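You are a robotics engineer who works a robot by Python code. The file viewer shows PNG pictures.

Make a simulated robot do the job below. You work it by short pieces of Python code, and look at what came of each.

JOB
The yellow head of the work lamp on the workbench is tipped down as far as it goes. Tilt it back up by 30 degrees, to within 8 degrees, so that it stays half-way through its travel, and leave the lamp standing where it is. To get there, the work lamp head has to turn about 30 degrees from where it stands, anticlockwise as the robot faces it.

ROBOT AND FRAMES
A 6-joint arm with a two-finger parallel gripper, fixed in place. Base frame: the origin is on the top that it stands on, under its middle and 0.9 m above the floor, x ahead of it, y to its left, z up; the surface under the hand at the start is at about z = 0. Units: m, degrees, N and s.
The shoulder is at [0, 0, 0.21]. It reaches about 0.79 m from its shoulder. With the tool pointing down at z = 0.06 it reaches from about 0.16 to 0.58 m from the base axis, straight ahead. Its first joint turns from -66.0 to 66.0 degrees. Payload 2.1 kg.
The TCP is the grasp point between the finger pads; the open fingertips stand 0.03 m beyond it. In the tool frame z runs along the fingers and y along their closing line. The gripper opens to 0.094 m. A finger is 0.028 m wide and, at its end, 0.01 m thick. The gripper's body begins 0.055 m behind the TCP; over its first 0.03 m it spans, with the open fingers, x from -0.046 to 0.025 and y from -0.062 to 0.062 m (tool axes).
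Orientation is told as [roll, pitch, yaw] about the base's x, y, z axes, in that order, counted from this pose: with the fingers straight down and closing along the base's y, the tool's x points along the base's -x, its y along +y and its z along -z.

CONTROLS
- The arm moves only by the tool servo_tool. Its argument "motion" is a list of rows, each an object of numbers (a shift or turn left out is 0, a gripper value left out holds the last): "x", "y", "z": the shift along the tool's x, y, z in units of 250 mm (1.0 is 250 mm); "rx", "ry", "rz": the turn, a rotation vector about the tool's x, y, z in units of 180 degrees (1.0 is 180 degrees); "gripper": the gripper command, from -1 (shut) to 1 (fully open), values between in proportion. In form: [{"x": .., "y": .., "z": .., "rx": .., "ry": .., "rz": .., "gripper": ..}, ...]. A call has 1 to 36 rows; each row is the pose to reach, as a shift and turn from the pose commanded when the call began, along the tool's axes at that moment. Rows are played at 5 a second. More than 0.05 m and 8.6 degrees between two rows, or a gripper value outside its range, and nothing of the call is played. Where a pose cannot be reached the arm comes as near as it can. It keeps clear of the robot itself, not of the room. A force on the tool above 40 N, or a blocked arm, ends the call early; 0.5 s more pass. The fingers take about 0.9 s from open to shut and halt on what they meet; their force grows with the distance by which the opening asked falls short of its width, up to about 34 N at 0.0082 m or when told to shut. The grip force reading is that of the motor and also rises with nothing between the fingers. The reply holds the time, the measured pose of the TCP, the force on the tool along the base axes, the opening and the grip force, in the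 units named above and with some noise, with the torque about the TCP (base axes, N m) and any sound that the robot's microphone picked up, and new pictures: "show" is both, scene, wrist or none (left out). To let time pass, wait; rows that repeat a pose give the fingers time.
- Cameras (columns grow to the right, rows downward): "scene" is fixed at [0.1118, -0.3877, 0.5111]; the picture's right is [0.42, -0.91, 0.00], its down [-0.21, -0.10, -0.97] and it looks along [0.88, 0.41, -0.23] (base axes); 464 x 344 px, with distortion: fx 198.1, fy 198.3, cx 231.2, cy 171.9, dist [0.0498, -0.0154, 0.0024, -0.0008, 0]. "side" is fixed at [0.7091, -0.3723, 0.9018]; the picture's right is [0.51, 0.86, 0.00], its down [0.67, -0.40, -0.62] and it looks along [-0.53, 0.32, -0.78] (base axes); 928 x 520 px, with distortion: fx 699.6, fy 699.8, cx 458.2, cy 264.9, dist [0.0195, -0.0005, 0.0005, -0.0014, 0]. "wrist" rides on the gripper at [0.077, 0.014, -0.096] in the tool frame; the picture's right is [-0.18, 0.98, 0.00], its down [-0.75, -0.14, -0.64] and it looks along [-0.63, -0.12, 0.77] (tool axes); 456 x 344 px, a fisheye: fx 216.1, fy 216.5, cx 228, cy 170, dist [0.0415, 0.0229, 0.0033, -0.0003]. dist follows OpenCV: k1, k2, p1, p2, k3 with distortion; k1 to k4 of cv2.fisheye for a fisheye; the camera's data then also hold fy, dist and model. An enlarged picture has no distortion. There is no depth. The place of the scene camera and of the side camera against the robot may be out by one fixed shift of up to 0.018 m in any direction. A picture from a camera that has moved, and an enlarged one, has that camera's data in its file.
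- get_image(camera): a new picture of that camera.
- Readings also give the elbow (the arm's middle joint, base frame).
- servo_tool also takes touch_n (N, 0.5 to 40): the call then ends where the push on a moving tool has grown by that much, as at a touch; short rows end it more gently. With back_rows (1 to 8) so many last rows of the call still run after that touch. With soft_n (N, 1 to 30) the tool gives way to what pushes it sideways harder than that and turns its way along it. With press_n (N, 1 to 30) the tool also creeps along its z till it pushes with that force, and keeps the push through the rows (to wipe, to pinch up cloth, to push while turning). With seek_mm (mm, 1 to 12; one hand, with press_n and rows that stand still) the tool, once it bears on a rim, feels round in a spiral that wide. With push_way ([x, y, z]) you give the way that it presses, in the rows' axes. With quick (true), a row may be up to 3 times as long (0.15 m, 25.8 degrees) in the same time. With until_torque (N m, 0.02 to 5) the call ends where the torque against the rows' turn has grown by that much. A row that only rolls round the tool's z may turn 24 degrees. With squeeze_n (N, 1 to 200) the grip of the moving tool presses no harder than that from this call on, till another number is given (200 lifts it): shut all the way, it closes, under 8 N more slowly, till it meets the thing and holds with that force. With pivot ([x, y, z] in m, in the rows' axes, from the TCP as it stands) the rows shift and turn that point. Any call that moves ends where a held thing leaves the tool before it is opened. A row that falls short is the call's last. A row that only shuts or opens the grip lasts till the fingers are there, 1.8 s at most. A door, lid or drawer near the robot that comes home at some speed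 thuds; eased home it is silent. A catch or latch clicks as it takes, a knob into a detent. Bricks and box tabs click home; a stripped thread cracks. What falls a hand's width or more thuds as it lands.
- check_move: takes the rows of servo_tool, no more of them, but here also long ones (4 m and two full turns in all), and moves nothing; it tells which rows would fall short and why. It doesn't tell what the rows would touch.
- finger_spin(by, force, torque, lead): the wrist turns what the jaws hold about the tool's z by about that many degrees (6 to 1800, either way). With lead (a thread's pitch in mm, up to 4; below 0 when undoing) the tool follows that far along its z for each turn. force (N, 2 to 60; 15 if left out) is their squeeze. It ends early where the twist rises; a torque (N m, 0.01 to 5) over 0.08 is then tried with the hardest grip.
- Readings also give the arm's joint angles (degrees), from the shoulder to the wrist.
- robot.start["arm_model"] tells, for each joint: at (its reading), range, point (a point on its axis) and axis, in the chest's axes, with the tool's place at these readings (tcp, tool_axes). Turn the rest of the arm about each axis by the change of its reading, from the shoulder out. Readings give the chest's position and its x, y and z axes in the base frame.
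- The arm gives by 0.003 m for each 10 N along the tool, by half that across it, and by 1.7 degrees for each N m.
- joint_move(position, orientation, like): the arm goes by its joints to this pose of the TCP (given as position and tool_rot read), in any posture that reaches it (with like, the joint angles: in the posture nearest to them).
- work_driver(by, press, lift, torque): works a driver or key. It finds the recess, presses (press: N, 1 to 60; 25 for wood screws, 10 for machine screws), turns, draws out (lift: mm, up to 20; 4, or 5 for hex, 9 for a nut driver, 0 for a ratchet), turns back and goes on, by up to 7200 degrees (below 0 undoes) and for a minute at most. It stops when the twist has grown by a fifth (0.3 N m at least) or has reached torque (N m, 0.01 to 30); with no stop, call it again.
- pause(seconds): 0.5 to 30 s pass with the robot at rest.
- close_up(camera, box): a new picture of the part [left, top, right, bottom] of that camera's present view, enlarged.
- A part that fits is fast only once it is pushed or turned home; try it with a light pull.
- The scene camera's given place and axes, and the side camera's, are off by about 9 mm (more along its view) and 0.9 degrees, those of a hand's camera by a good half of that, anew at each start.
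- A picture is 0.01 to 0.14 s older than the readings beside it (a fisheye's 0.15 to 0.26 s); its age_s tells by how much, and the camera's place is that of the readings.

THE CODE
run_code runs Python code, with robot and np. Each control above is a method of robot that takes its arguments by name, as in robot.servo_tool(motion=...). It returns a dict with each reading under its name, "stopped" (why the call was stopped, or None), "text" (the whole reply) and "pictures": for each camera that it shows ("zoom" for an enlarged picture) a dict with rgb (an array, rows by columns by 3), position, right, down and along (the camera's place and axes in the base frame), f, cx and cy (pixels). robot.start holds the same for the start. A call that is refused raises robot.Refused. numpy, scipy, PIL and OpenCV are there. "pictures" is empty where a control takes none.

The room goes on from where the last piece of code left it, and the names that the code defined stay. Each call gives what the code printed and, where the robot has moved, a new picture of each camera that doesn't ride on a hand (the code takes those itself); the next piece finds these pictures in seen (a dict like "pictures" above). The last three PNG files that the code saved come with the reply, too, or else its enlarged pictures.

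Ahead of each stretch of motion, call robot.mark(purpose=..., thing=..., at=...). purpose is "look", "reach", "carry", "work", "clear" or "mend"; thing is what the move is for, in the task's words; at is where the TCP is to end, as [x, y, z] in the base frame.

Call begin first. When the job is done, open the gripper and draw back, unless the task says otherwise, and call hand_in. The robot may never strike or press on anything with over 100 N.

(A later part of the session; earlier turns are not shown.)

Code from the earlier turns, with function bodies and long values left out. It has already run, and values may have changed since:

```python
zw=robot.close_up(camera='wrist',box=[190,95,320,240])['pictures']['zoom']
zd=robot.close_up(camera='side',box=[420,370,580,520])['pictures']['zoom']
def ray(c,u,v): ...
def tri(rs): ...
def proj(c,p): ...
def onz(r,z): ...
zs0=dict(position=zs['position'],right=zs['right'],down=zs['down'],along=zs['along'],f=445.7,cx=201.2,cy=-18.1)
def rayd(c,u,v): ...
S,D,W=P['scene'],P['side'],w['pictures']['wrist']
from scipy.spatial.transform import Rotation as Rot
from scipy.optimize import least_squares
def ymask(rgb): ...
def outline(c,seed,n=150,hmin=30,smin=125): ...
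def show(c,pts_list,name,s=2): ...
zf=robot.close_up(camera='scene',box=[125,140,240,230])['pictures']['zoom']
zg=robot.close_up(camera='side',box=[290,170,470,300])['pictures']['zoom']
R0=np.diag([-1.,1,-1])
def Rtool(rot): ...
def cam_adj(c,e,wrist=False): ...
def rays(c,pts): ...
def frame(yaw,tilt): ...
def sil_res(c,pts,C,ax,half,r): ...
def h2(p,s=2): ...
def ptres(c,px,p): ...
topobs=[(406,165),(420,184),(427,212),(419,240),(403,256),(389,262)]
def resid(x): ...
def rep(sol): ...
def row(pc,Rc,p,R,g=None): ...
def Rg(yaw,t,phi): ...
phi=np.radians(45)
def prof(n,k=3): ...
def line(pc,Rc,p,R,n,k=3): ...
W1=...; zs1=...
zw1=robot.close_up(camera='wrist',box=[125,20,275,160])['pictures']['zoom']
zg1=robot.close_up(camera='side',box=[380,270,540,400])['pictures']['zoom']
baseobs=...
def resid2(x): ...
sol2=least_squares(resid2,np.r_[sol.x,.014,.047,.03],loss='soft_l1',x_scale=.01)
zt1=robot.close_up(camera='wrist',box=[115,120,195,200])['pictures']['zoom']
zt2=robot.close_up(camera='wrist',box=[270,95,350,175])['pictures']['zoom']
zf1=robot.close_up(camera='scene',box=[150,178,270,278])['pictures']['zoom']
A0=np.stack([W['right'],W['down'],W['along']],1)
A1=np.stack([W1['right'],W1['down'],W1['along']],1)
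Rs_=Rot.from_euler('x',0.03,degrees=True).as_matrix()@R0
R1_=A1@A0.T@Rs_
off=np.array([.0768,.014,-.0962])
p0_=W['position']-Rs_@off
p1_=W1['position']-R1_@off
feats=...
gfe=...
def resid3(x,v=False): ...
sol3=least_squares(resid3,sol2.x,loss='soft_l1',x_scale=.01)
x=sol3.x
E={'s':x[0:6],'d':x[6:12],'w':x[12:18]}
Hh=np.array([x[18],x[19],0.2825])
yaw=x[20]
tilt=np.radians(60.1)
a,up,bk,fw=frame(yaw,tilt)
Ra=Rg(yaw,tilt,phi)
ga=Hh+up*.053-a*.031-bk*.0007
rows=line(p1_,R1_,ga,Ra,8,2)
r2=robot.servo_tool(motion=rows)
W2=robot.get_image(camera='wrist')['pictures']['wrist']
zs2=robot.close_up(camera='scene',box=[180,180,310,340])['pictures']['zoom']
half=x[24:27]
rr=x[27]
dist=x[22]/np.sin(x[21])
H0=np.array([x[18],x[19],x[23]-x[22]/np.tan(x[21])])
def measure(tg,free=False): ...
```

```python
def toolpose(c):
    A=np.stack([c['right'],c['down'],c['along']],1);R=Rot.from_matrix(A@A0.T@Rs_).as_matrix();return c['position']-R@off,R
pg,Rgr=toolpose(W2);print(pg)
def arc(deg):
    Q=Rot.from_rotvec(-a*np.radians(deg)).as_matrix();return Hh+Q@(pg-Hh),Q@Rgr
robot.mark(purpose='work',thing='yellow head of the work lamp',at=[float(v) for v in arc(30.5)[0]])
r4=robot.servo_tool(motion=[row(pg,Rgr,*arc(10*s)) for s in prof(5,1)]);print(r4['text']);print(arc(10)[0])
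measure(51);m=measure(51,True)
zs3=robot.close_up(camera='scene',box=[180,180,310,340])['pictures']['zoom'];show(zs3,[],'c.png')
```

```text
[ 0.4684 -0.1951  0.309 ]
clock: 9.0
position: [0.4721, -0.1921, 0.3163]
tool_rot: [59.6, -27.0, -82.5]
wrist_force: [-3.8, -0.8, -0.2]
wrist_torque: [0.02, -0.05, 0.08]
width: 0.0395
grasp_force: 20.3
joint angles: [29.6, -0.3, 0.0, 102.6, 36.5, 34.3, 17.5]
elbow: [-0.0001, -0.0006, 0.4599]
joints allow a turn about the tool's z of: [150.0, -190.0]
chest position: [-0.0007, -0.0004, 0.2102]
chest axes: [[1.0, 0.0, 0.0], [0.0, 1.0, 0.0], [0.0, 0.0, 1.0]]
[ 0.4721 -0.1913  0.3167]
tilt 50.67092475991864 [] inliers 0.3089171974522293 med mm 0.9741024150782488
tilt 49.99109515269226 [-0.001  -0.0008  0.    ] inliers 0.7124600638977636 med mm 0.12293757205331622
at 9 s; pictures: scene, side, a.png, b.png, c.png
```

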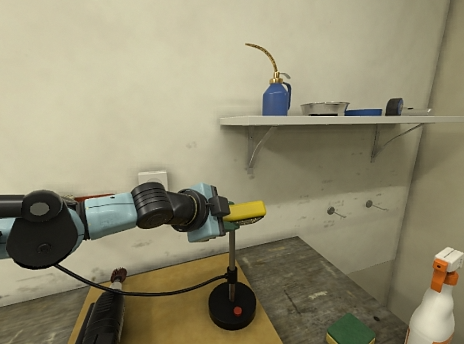

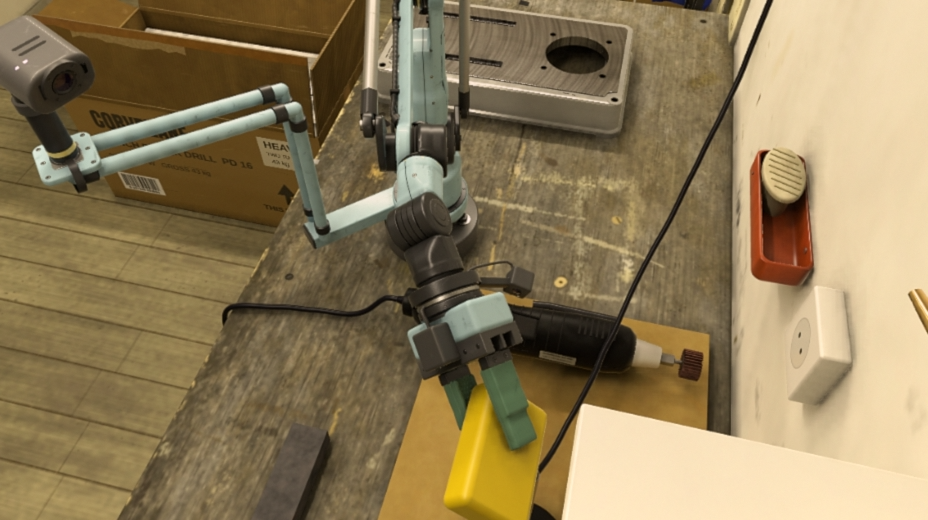

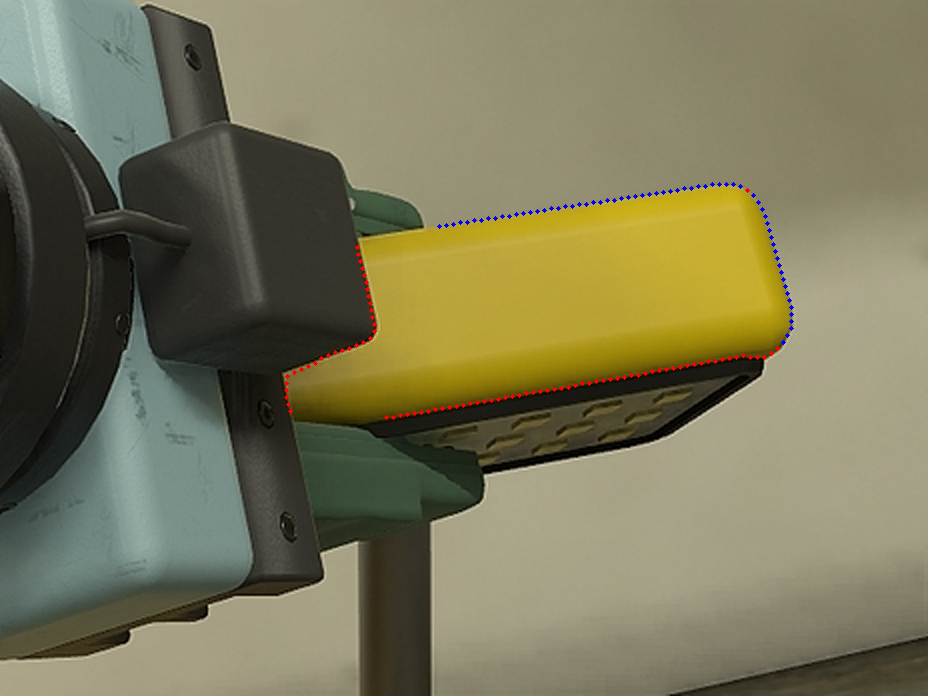

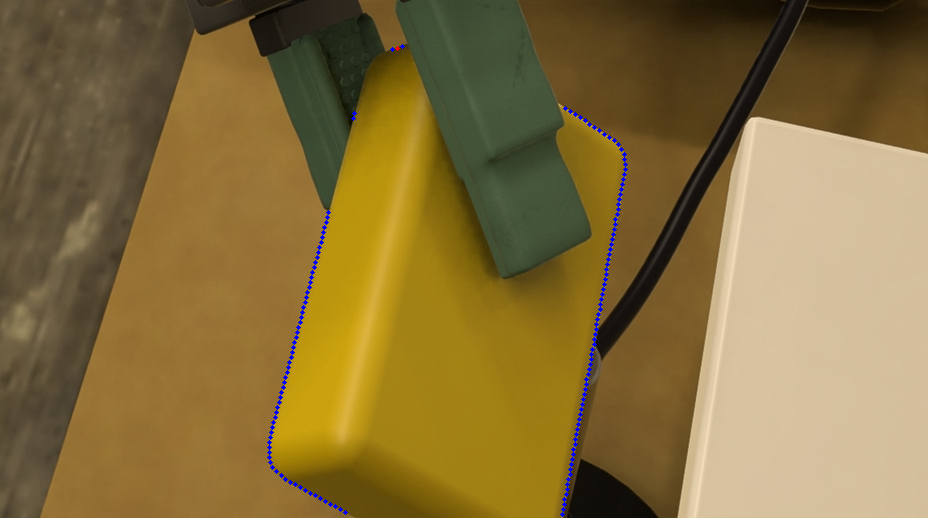

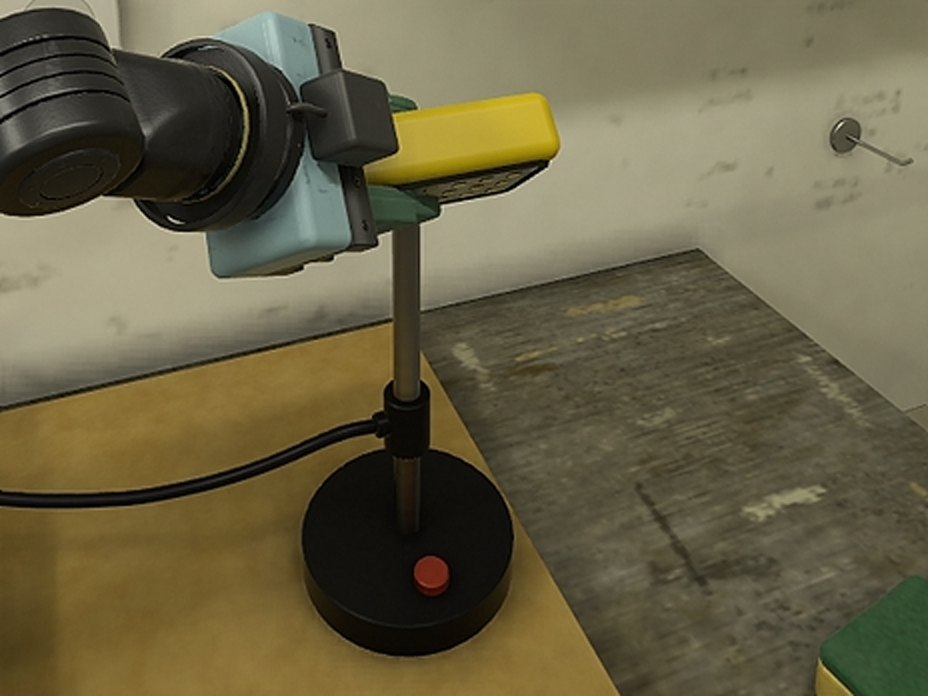

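```python
def grab(tg):
    a_,u_,b_,f_=frame(yaw,np.radians(tg));seedp=H0+u_*.072+a_*.04+b_*.01
    c1=cam_adj(robot.close_up(camera='scene',box=[198,185,278,245])['pictures']['zoom'],E['s'])
    c2=cam_adj(robot.close_up(camera='side',box=[420,370,580,520])['pictures']['zoom'],E['d'])
    return [(c,outline(c,proj(c,seedp),n=250)) for c in (c1,c2)]
def fit3(obs,tg):
    def f(q):
        a_,u_,b_,f_=frame(yaw,q[0]);Hq=H0+f_*q[1]+np.array([0,0,q[2]])+a_*q[3]
        return np.concatenate([sil_res(c,o,Hq+u_*dist,(a_,u_,b_),half,rr)/.0004 for c,o in obs])
    s=least_squares(f,[np.radians(tg),0,0,0],loss='soft_l1',x_scale=.01)
    s=least_squares(f,s.x,loss='cauchy',x_scale=.01)
    print(round(np.degrees(s.x[0]),2),s.x[1:]*1000,np.median(np.abs(s.fun))*.4);return s.x
q0=fit3([(cam_adj(zs1,E['s']),outline(zs1,(250,160),250)),(cam_adj(zd,E['d']),outline(zd,(480,250),250))],60)
def centre(q0,q1):
    th=q0[0]-q1[0];Q=np.array([[np.cos(th),-np.sin(th)],[np.sin(th),np.cos(th)]])
    return np.linalg.solve(np.eye(2)-Q,q1[1:3]-Q@q0[1:3])
for i in range(3):
    q1=fit3(grab(50),50);print('hinge offset fw,z mm',centre(q0,q1)*1000)
zz2=robot.close_up(camera='side',box=[510,445,580,520])['pictures']['zoom'];show(zz2,[(np.array(topobs),(255,0,0))],'a.png',1)
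W3=robot.get_image(camera='wrist')['pictures']['wrist'];show(W3,[],'b.png',2)
p3,R3=toolpose(W3);print(p3,arc(10)[0],np.degrees(Rot.from_matrix(R3@Rgr.T).as_rotvec()))
```

```text
60.43 [-0.1474  0.5206  0.1081] 0.22307909485800095
64.31 [-1.9433 17.769  -3.3843] 2.2703687524908527
hinge offset fw,z mm [253.4842  35.6452]
61.96 [-2.3919 13.906  -1.5054] 1.670022889531903
hinge offset fw,z mm [499.5624  91.1931]
62.33 [-5.596  15.6871  1.0069] 3.0119928831637015
hinge offset fw,z mm [454.6266 172.459 ]
[ 0.471  -0.1921  0.3172] [ 0.4721 -0.1913  0.3167] [-6.886   6.8657  0.0101]
at 9 s; pictures: a.png, b.png
```

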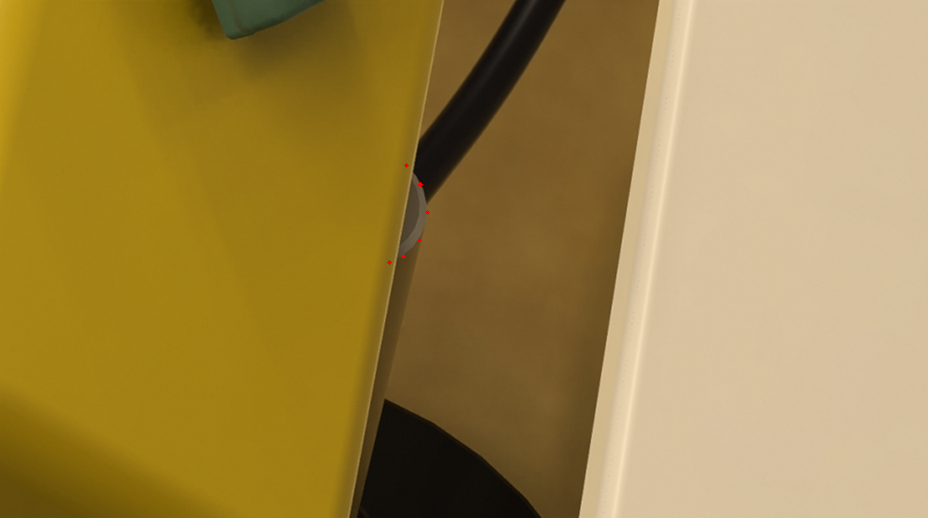

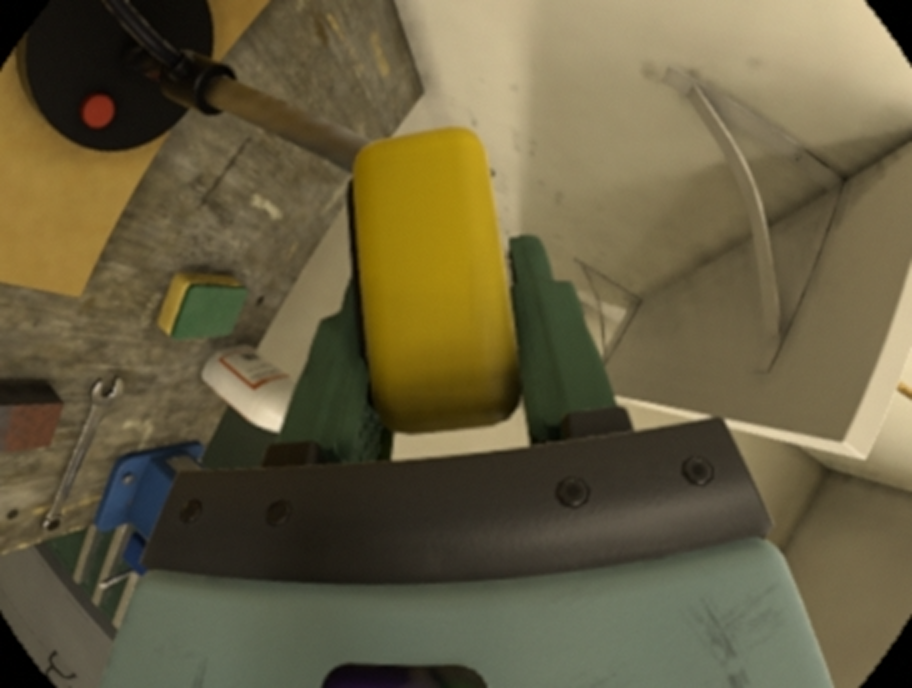

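```python
def fit3(obs,q):
    def f(q,obs):
        a_,u_,b_,f_=frame(yaw,q[0]);Hq=H0+f_*q[1]+np.array([0,0,q[2]])+a_*q[3]
        return [sil_res(c,o,Hq+u_*dist,(a_,u_,b_),half,rr)/.0004 for c,o in obs]
    for lim in (4,2):
        ob=[(c,o[np.abs(r)<lim]) for (c,o),r in zip(obs,f(q,obs))]
        s=least_squares(lambda q:np.concatenate(f(q,ob)),q,loss='cauchy',x_scale=.01);q=s.x
    print(round(np.degrees(q[0]),2),q[1:]*1000,np.median(np.abs(s.fun))*.4,[len(o) for c,o in ob]);return q
q0=fit3([(cam_adj(zs1,E['s']),outline(zs1,(250,160),250)),(cam_adj(zd,E['d']),outline(zd,(480,250),250))],[np.radians(60.1),0,0,0])
for i in range(3):
    q1=fit3(grab(50),[np.radians(50.2),.0012,0,0]);print('hinge offset fw,z mm',centre(q0,q1)*1000)
def hcent(pa,Ra_,pb,Rb):
    th=-Rot.from_matrix(Rb@Ra_.T).as_rotvec()@a
    return np.degrees(th),1000*centre(np.array([th,(pa-Hh)@fw,(pa-Hh)[2]]),np.array([0,(pb-Hh)@fw,(pb-Hh)[2]]))
print(hcent(pg,Rgr,p3,R3))
o2=outline(W2,(215,140),400,27,140);o3=outline(W3,(215,140),400,27,140)
print(o2.min(0),o2.max(0),o3.min(0),o3.max(0))
```

```text
60.42 [-0.1276  0.4061  0.1006] 0.1694015397244054 [245, 260]
49.98 [ 1.2678 -0.0092 -0.1136] 0.07656200452511082 [120, 264]
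hinge offset fw,z mm [2.844  7.8393]
50.02 [ 1.2395  0.0264 -0.1133] 0.07837456263630038 [120, 264]
hinge offset fw,z mm [2.6431 7.7312]
50.04 [ 1.2357  0.0433 -0.1087] 0.07631352725617856 [119, 263]
hinge offset fw,z mm [2.5509 7.7302]
(np.float64(9.723822751148344), array([-3.5958,  7.0173]))
[174.625  63.625] [258.625 215.375] [174.625  63.625] [257.875 215.375]
at 9 s; pictures: 055_zoom.png, 056_zoom.png, 057_zoom.png
```

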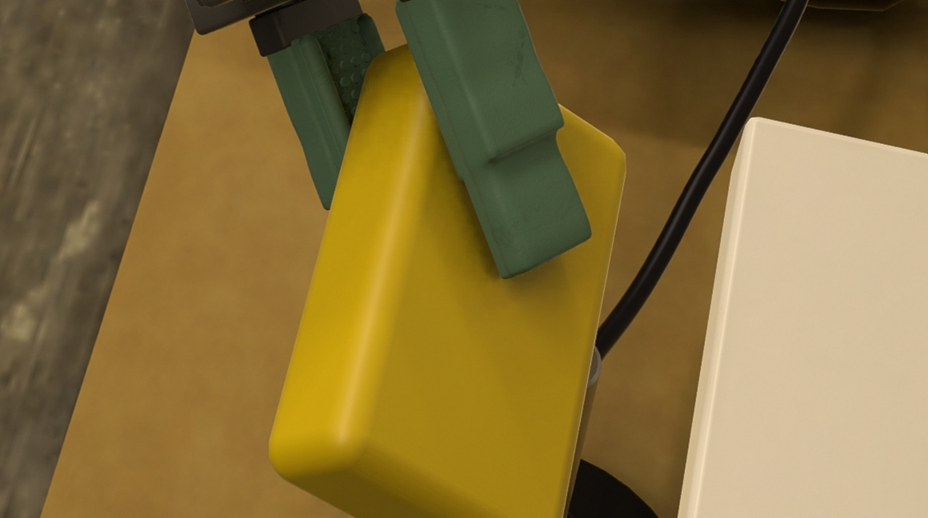

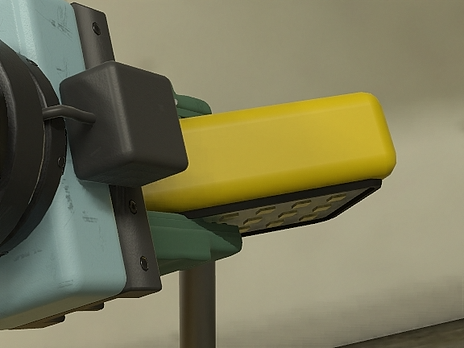

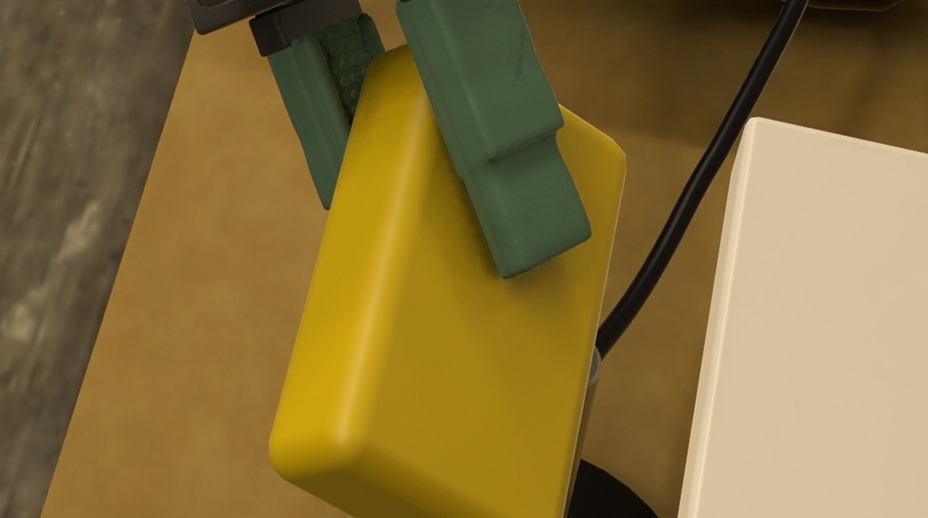

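```python
pc,Rc=arc(10)
Hh=Hh+np.array([0,0,.0075])
robot.mark(purpose='work',thing='yellow head of the work lamp',at=[float(v) for v in arc(30.2)[0]])
r5=robot.servo_tool(motion=[row(pc,Rc,*arc(10+20.2*s)) for s in prof(9,1)]);print(r5['text']);print(arc(30.2)[0])
pc,Rc=arc(30.2)
ob=grab(30);q2=fit3(ob,[np.radians(30),.0037,.001,0]);print(centre(q0,q2)*1000)
zs4=robot.close_up(camera='scene',box=[180,180,310,340])['pictures']['zoom'];show(zs4,[],'a.png')
W4=robot.get_image(camera='wrist')['pictures']['wrist'];show(W4,[],'b.png',2)
print(hcent(pg,Rgr,*toolpose(W4)))
```

```text
clock: 11.2
position: [0.4812, -0.1845, 0.3286]
tool_rot: [39.2, -37.9, -71.4]
wrist_force: [1.0, 1.3, -3.6]
wrist_torque: [0.07, -0.19, 0.02]
width: 0.0395
grasp_force: 20.6
joint angles: [22.1, 2.0, 0.0, 92.4, 5.0, 37.8, 32.8]
elbow: [0.0039, 0.002, 0.461]
joints allow a turn about the tool's z of: [140.0, -200.0]
chest position: [-0.0007, -0.0004, 0.2102]
chest axes: [[1.0, 0.0, 0.0], [0.0, 1.0, 0.0], [0.0, 0.0, 1.0]]
[ 0.4795 -0.1838  0.3299]
29.96 [ 3.6022  1.0144 -0.0302] 0.10522388441742361 [135, 211]
[0.6201 7.5598]
(np.float64(29.852386908110645), array([-0.9361, -2.7494]))
at 11 s; pictures: scene, side, a.png, b.png
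```

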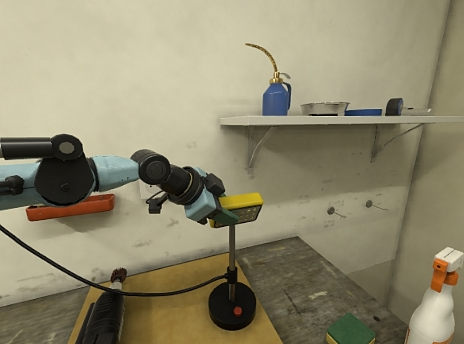

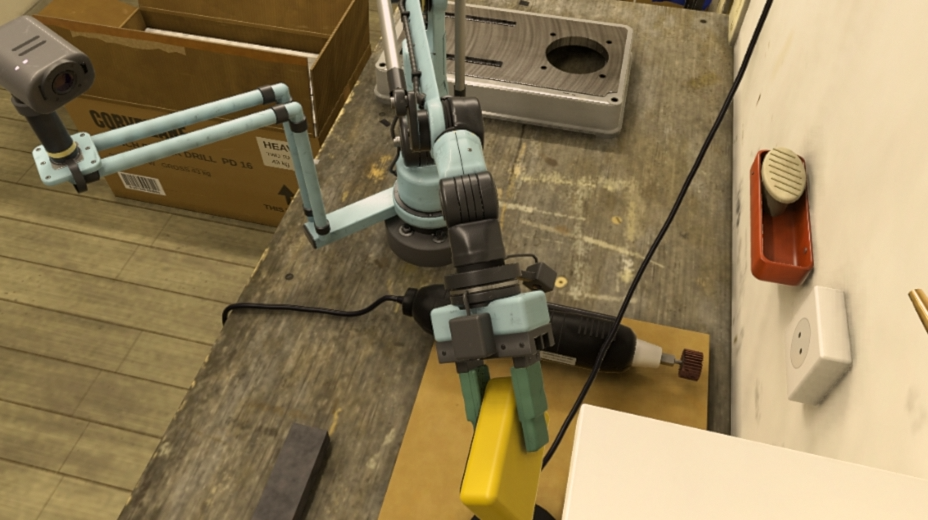

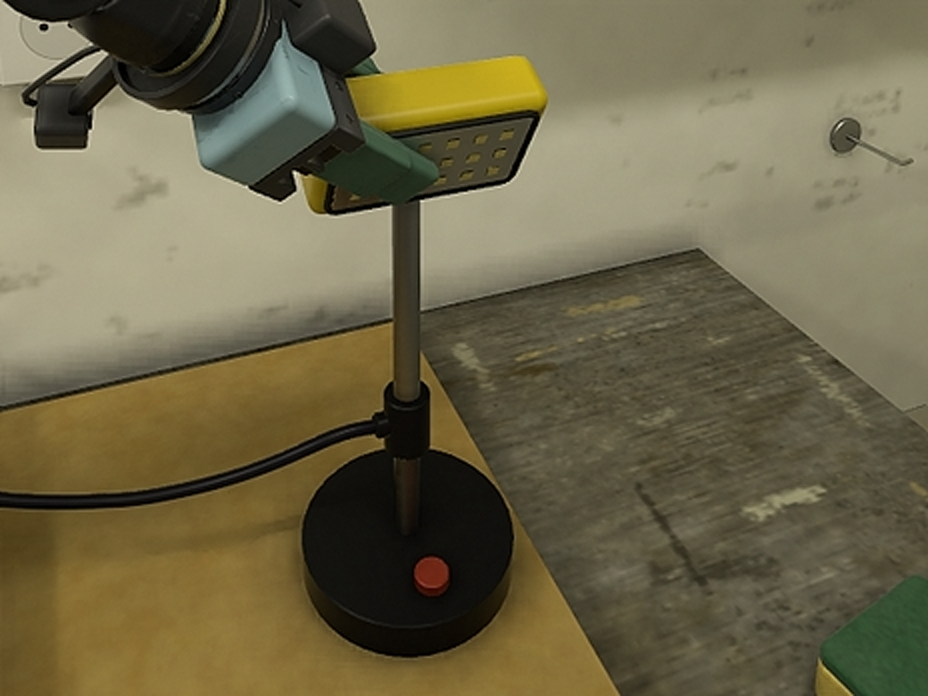

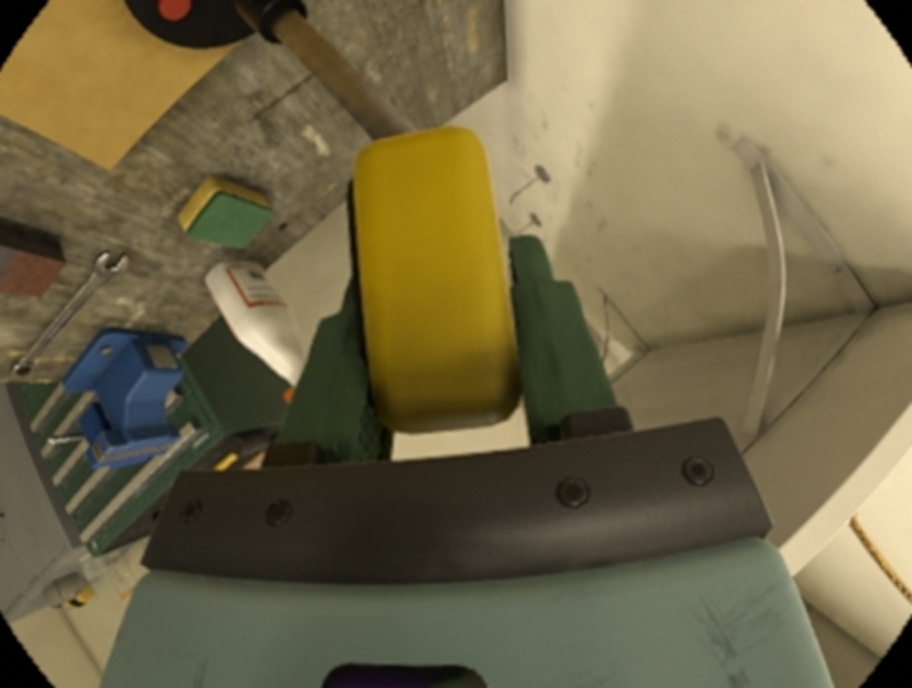

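```python
rows=[{'gripper':1.0}]+[{'z':float(-.15*s/.25),'gripper':1.0} for s in prof(9,2)]
ck=robot.check_move(motion=rows)['text'];print(ck)
if ck.startswith('every'):
    robot.mark(purpose='clear',thing='yellow head of the work lamp',at=[float(v) for v in pc-Rc[:,2]*.15])
    r6=robot.servo_tool(motion=rows);print(r6['text'])
    ob=grab(30);q3=fit3(ob,q2);print('turned',np.degrees(q0[0]-q3[0]))
    zb2=robot.close_up(camera='scene',box=[190,260,280,335])['pictures']['zoom']
    show(zb2,[(baseobs[0][2],(0,255,0)),(h2((490,470)),(0,255,0))],'a.png')
    show(ob[0][0],[],'b.png')
    W5=robot.get_image(camera='wrist')['pictures']['wrist'];show(W5,[],'c.png',2)
```

```text
every row is in reach
clock: 14.2
position: [0.3669, -0.147, 0.4216]
tool_rot: [39.1, -37.9, -71.3]
wrist_force: [0.0, -0.3, 0.0]
wrist_torque: [0.02, -0.05, -0.01]
width: 0.0939
grasp_force: 0.1
joint angles: [24.2, -21.0, 0.0, 66.9, 7.6, 38.1, 29.5]
elbow: [-0.0827, 0.0366, 0.445]
joints allow a turn about the tool's z of: [140.0, -200.0]
chest position: [-0.0007, -0.0004, 0.2102]
chest axes: [[1.0, 0.0, 0.0], [0.0, 1.0, 0.0], [0.0, 0.0, 1.0]]
30.03 [3.6723 0.9711 0.0865] 0.11879038444983539 [151, 259]
turned 30.383025308488826
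at 14 s; pictures: scene, side, a.png, b.png, c.png
```

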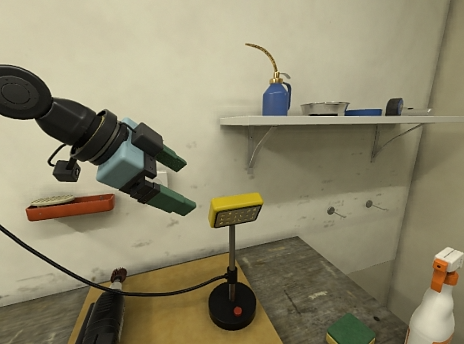

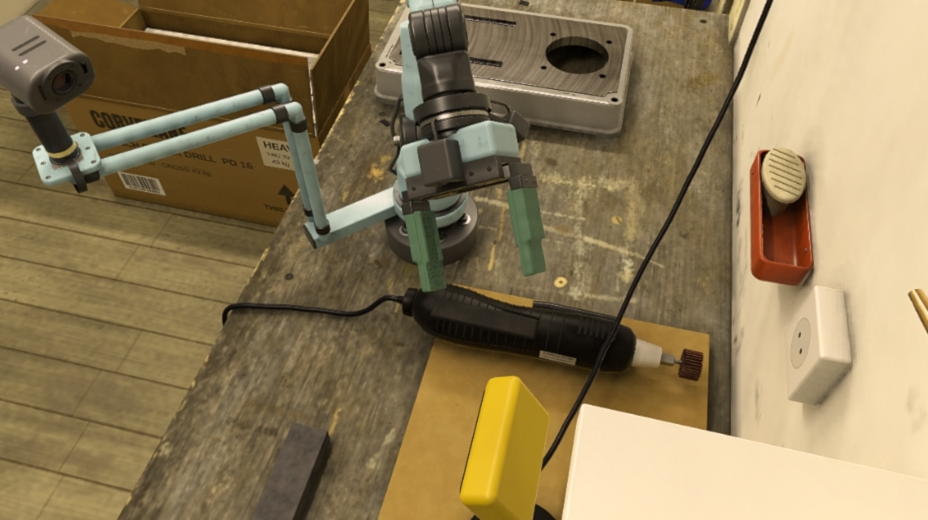

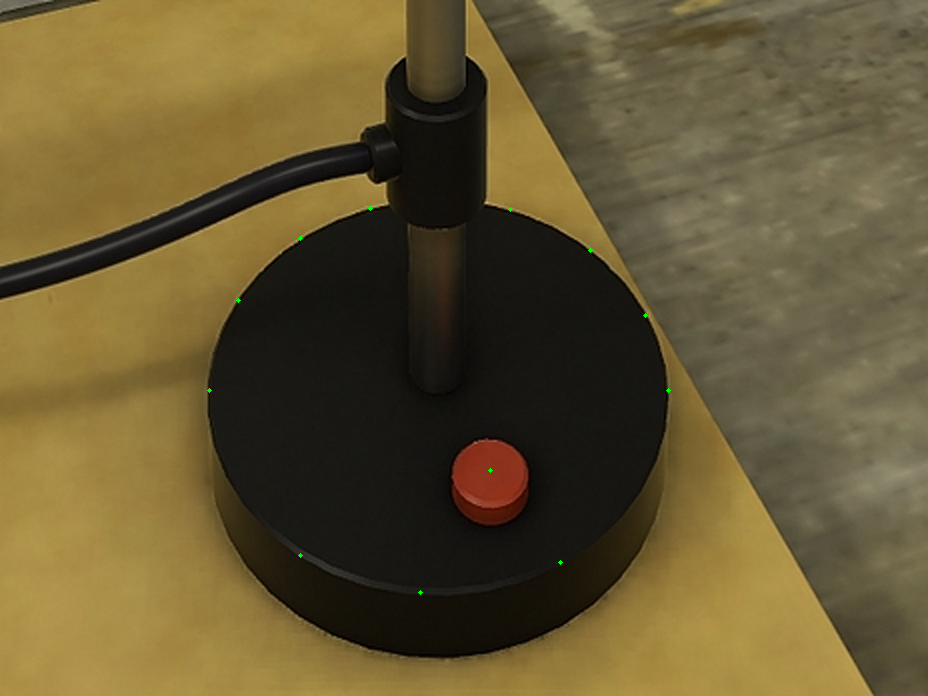

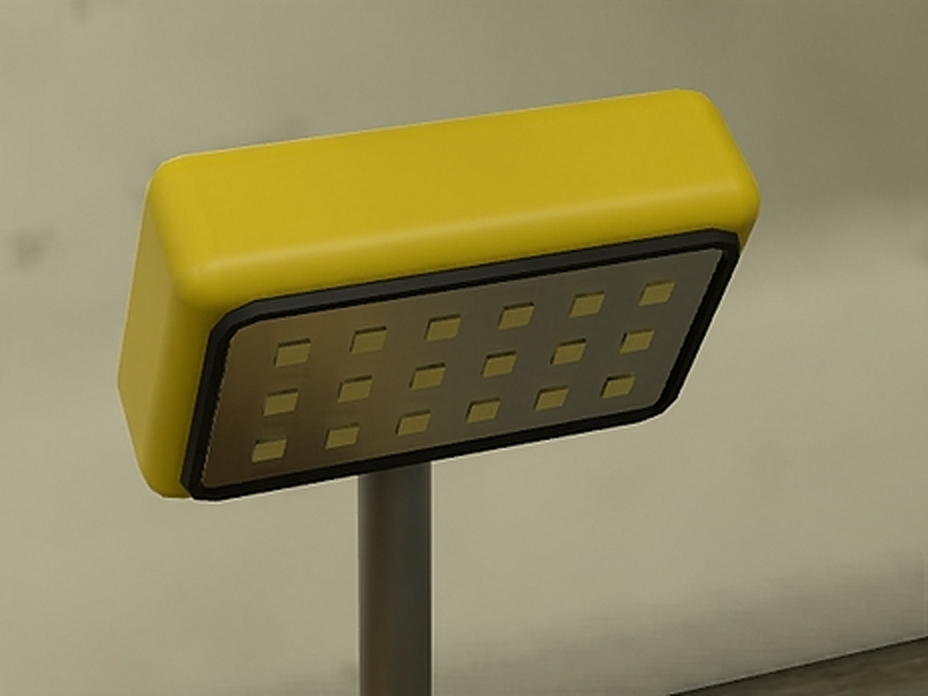

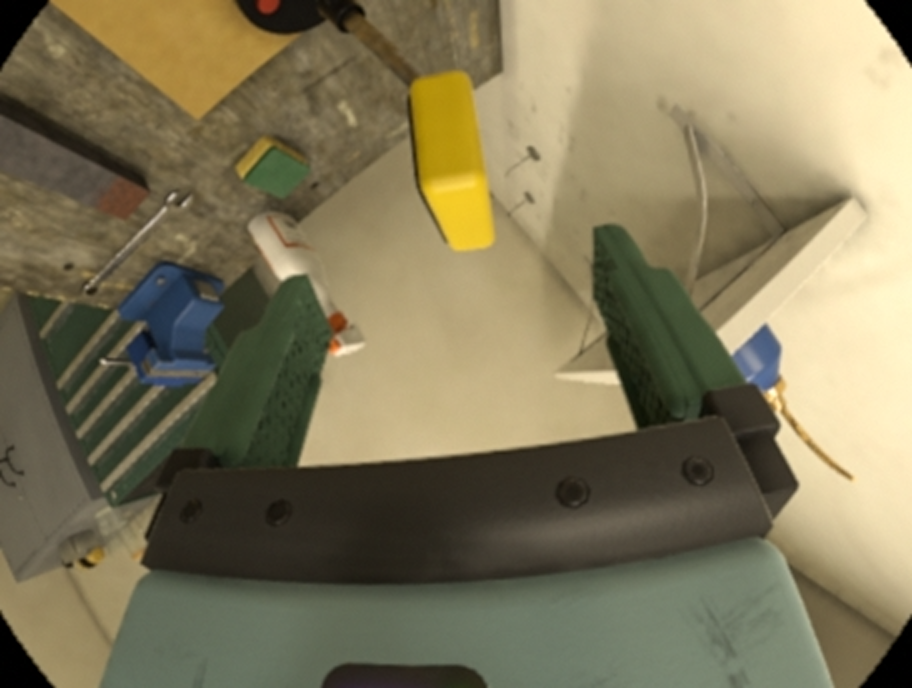

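Request:
hand_in()

```text
Handed in.
```

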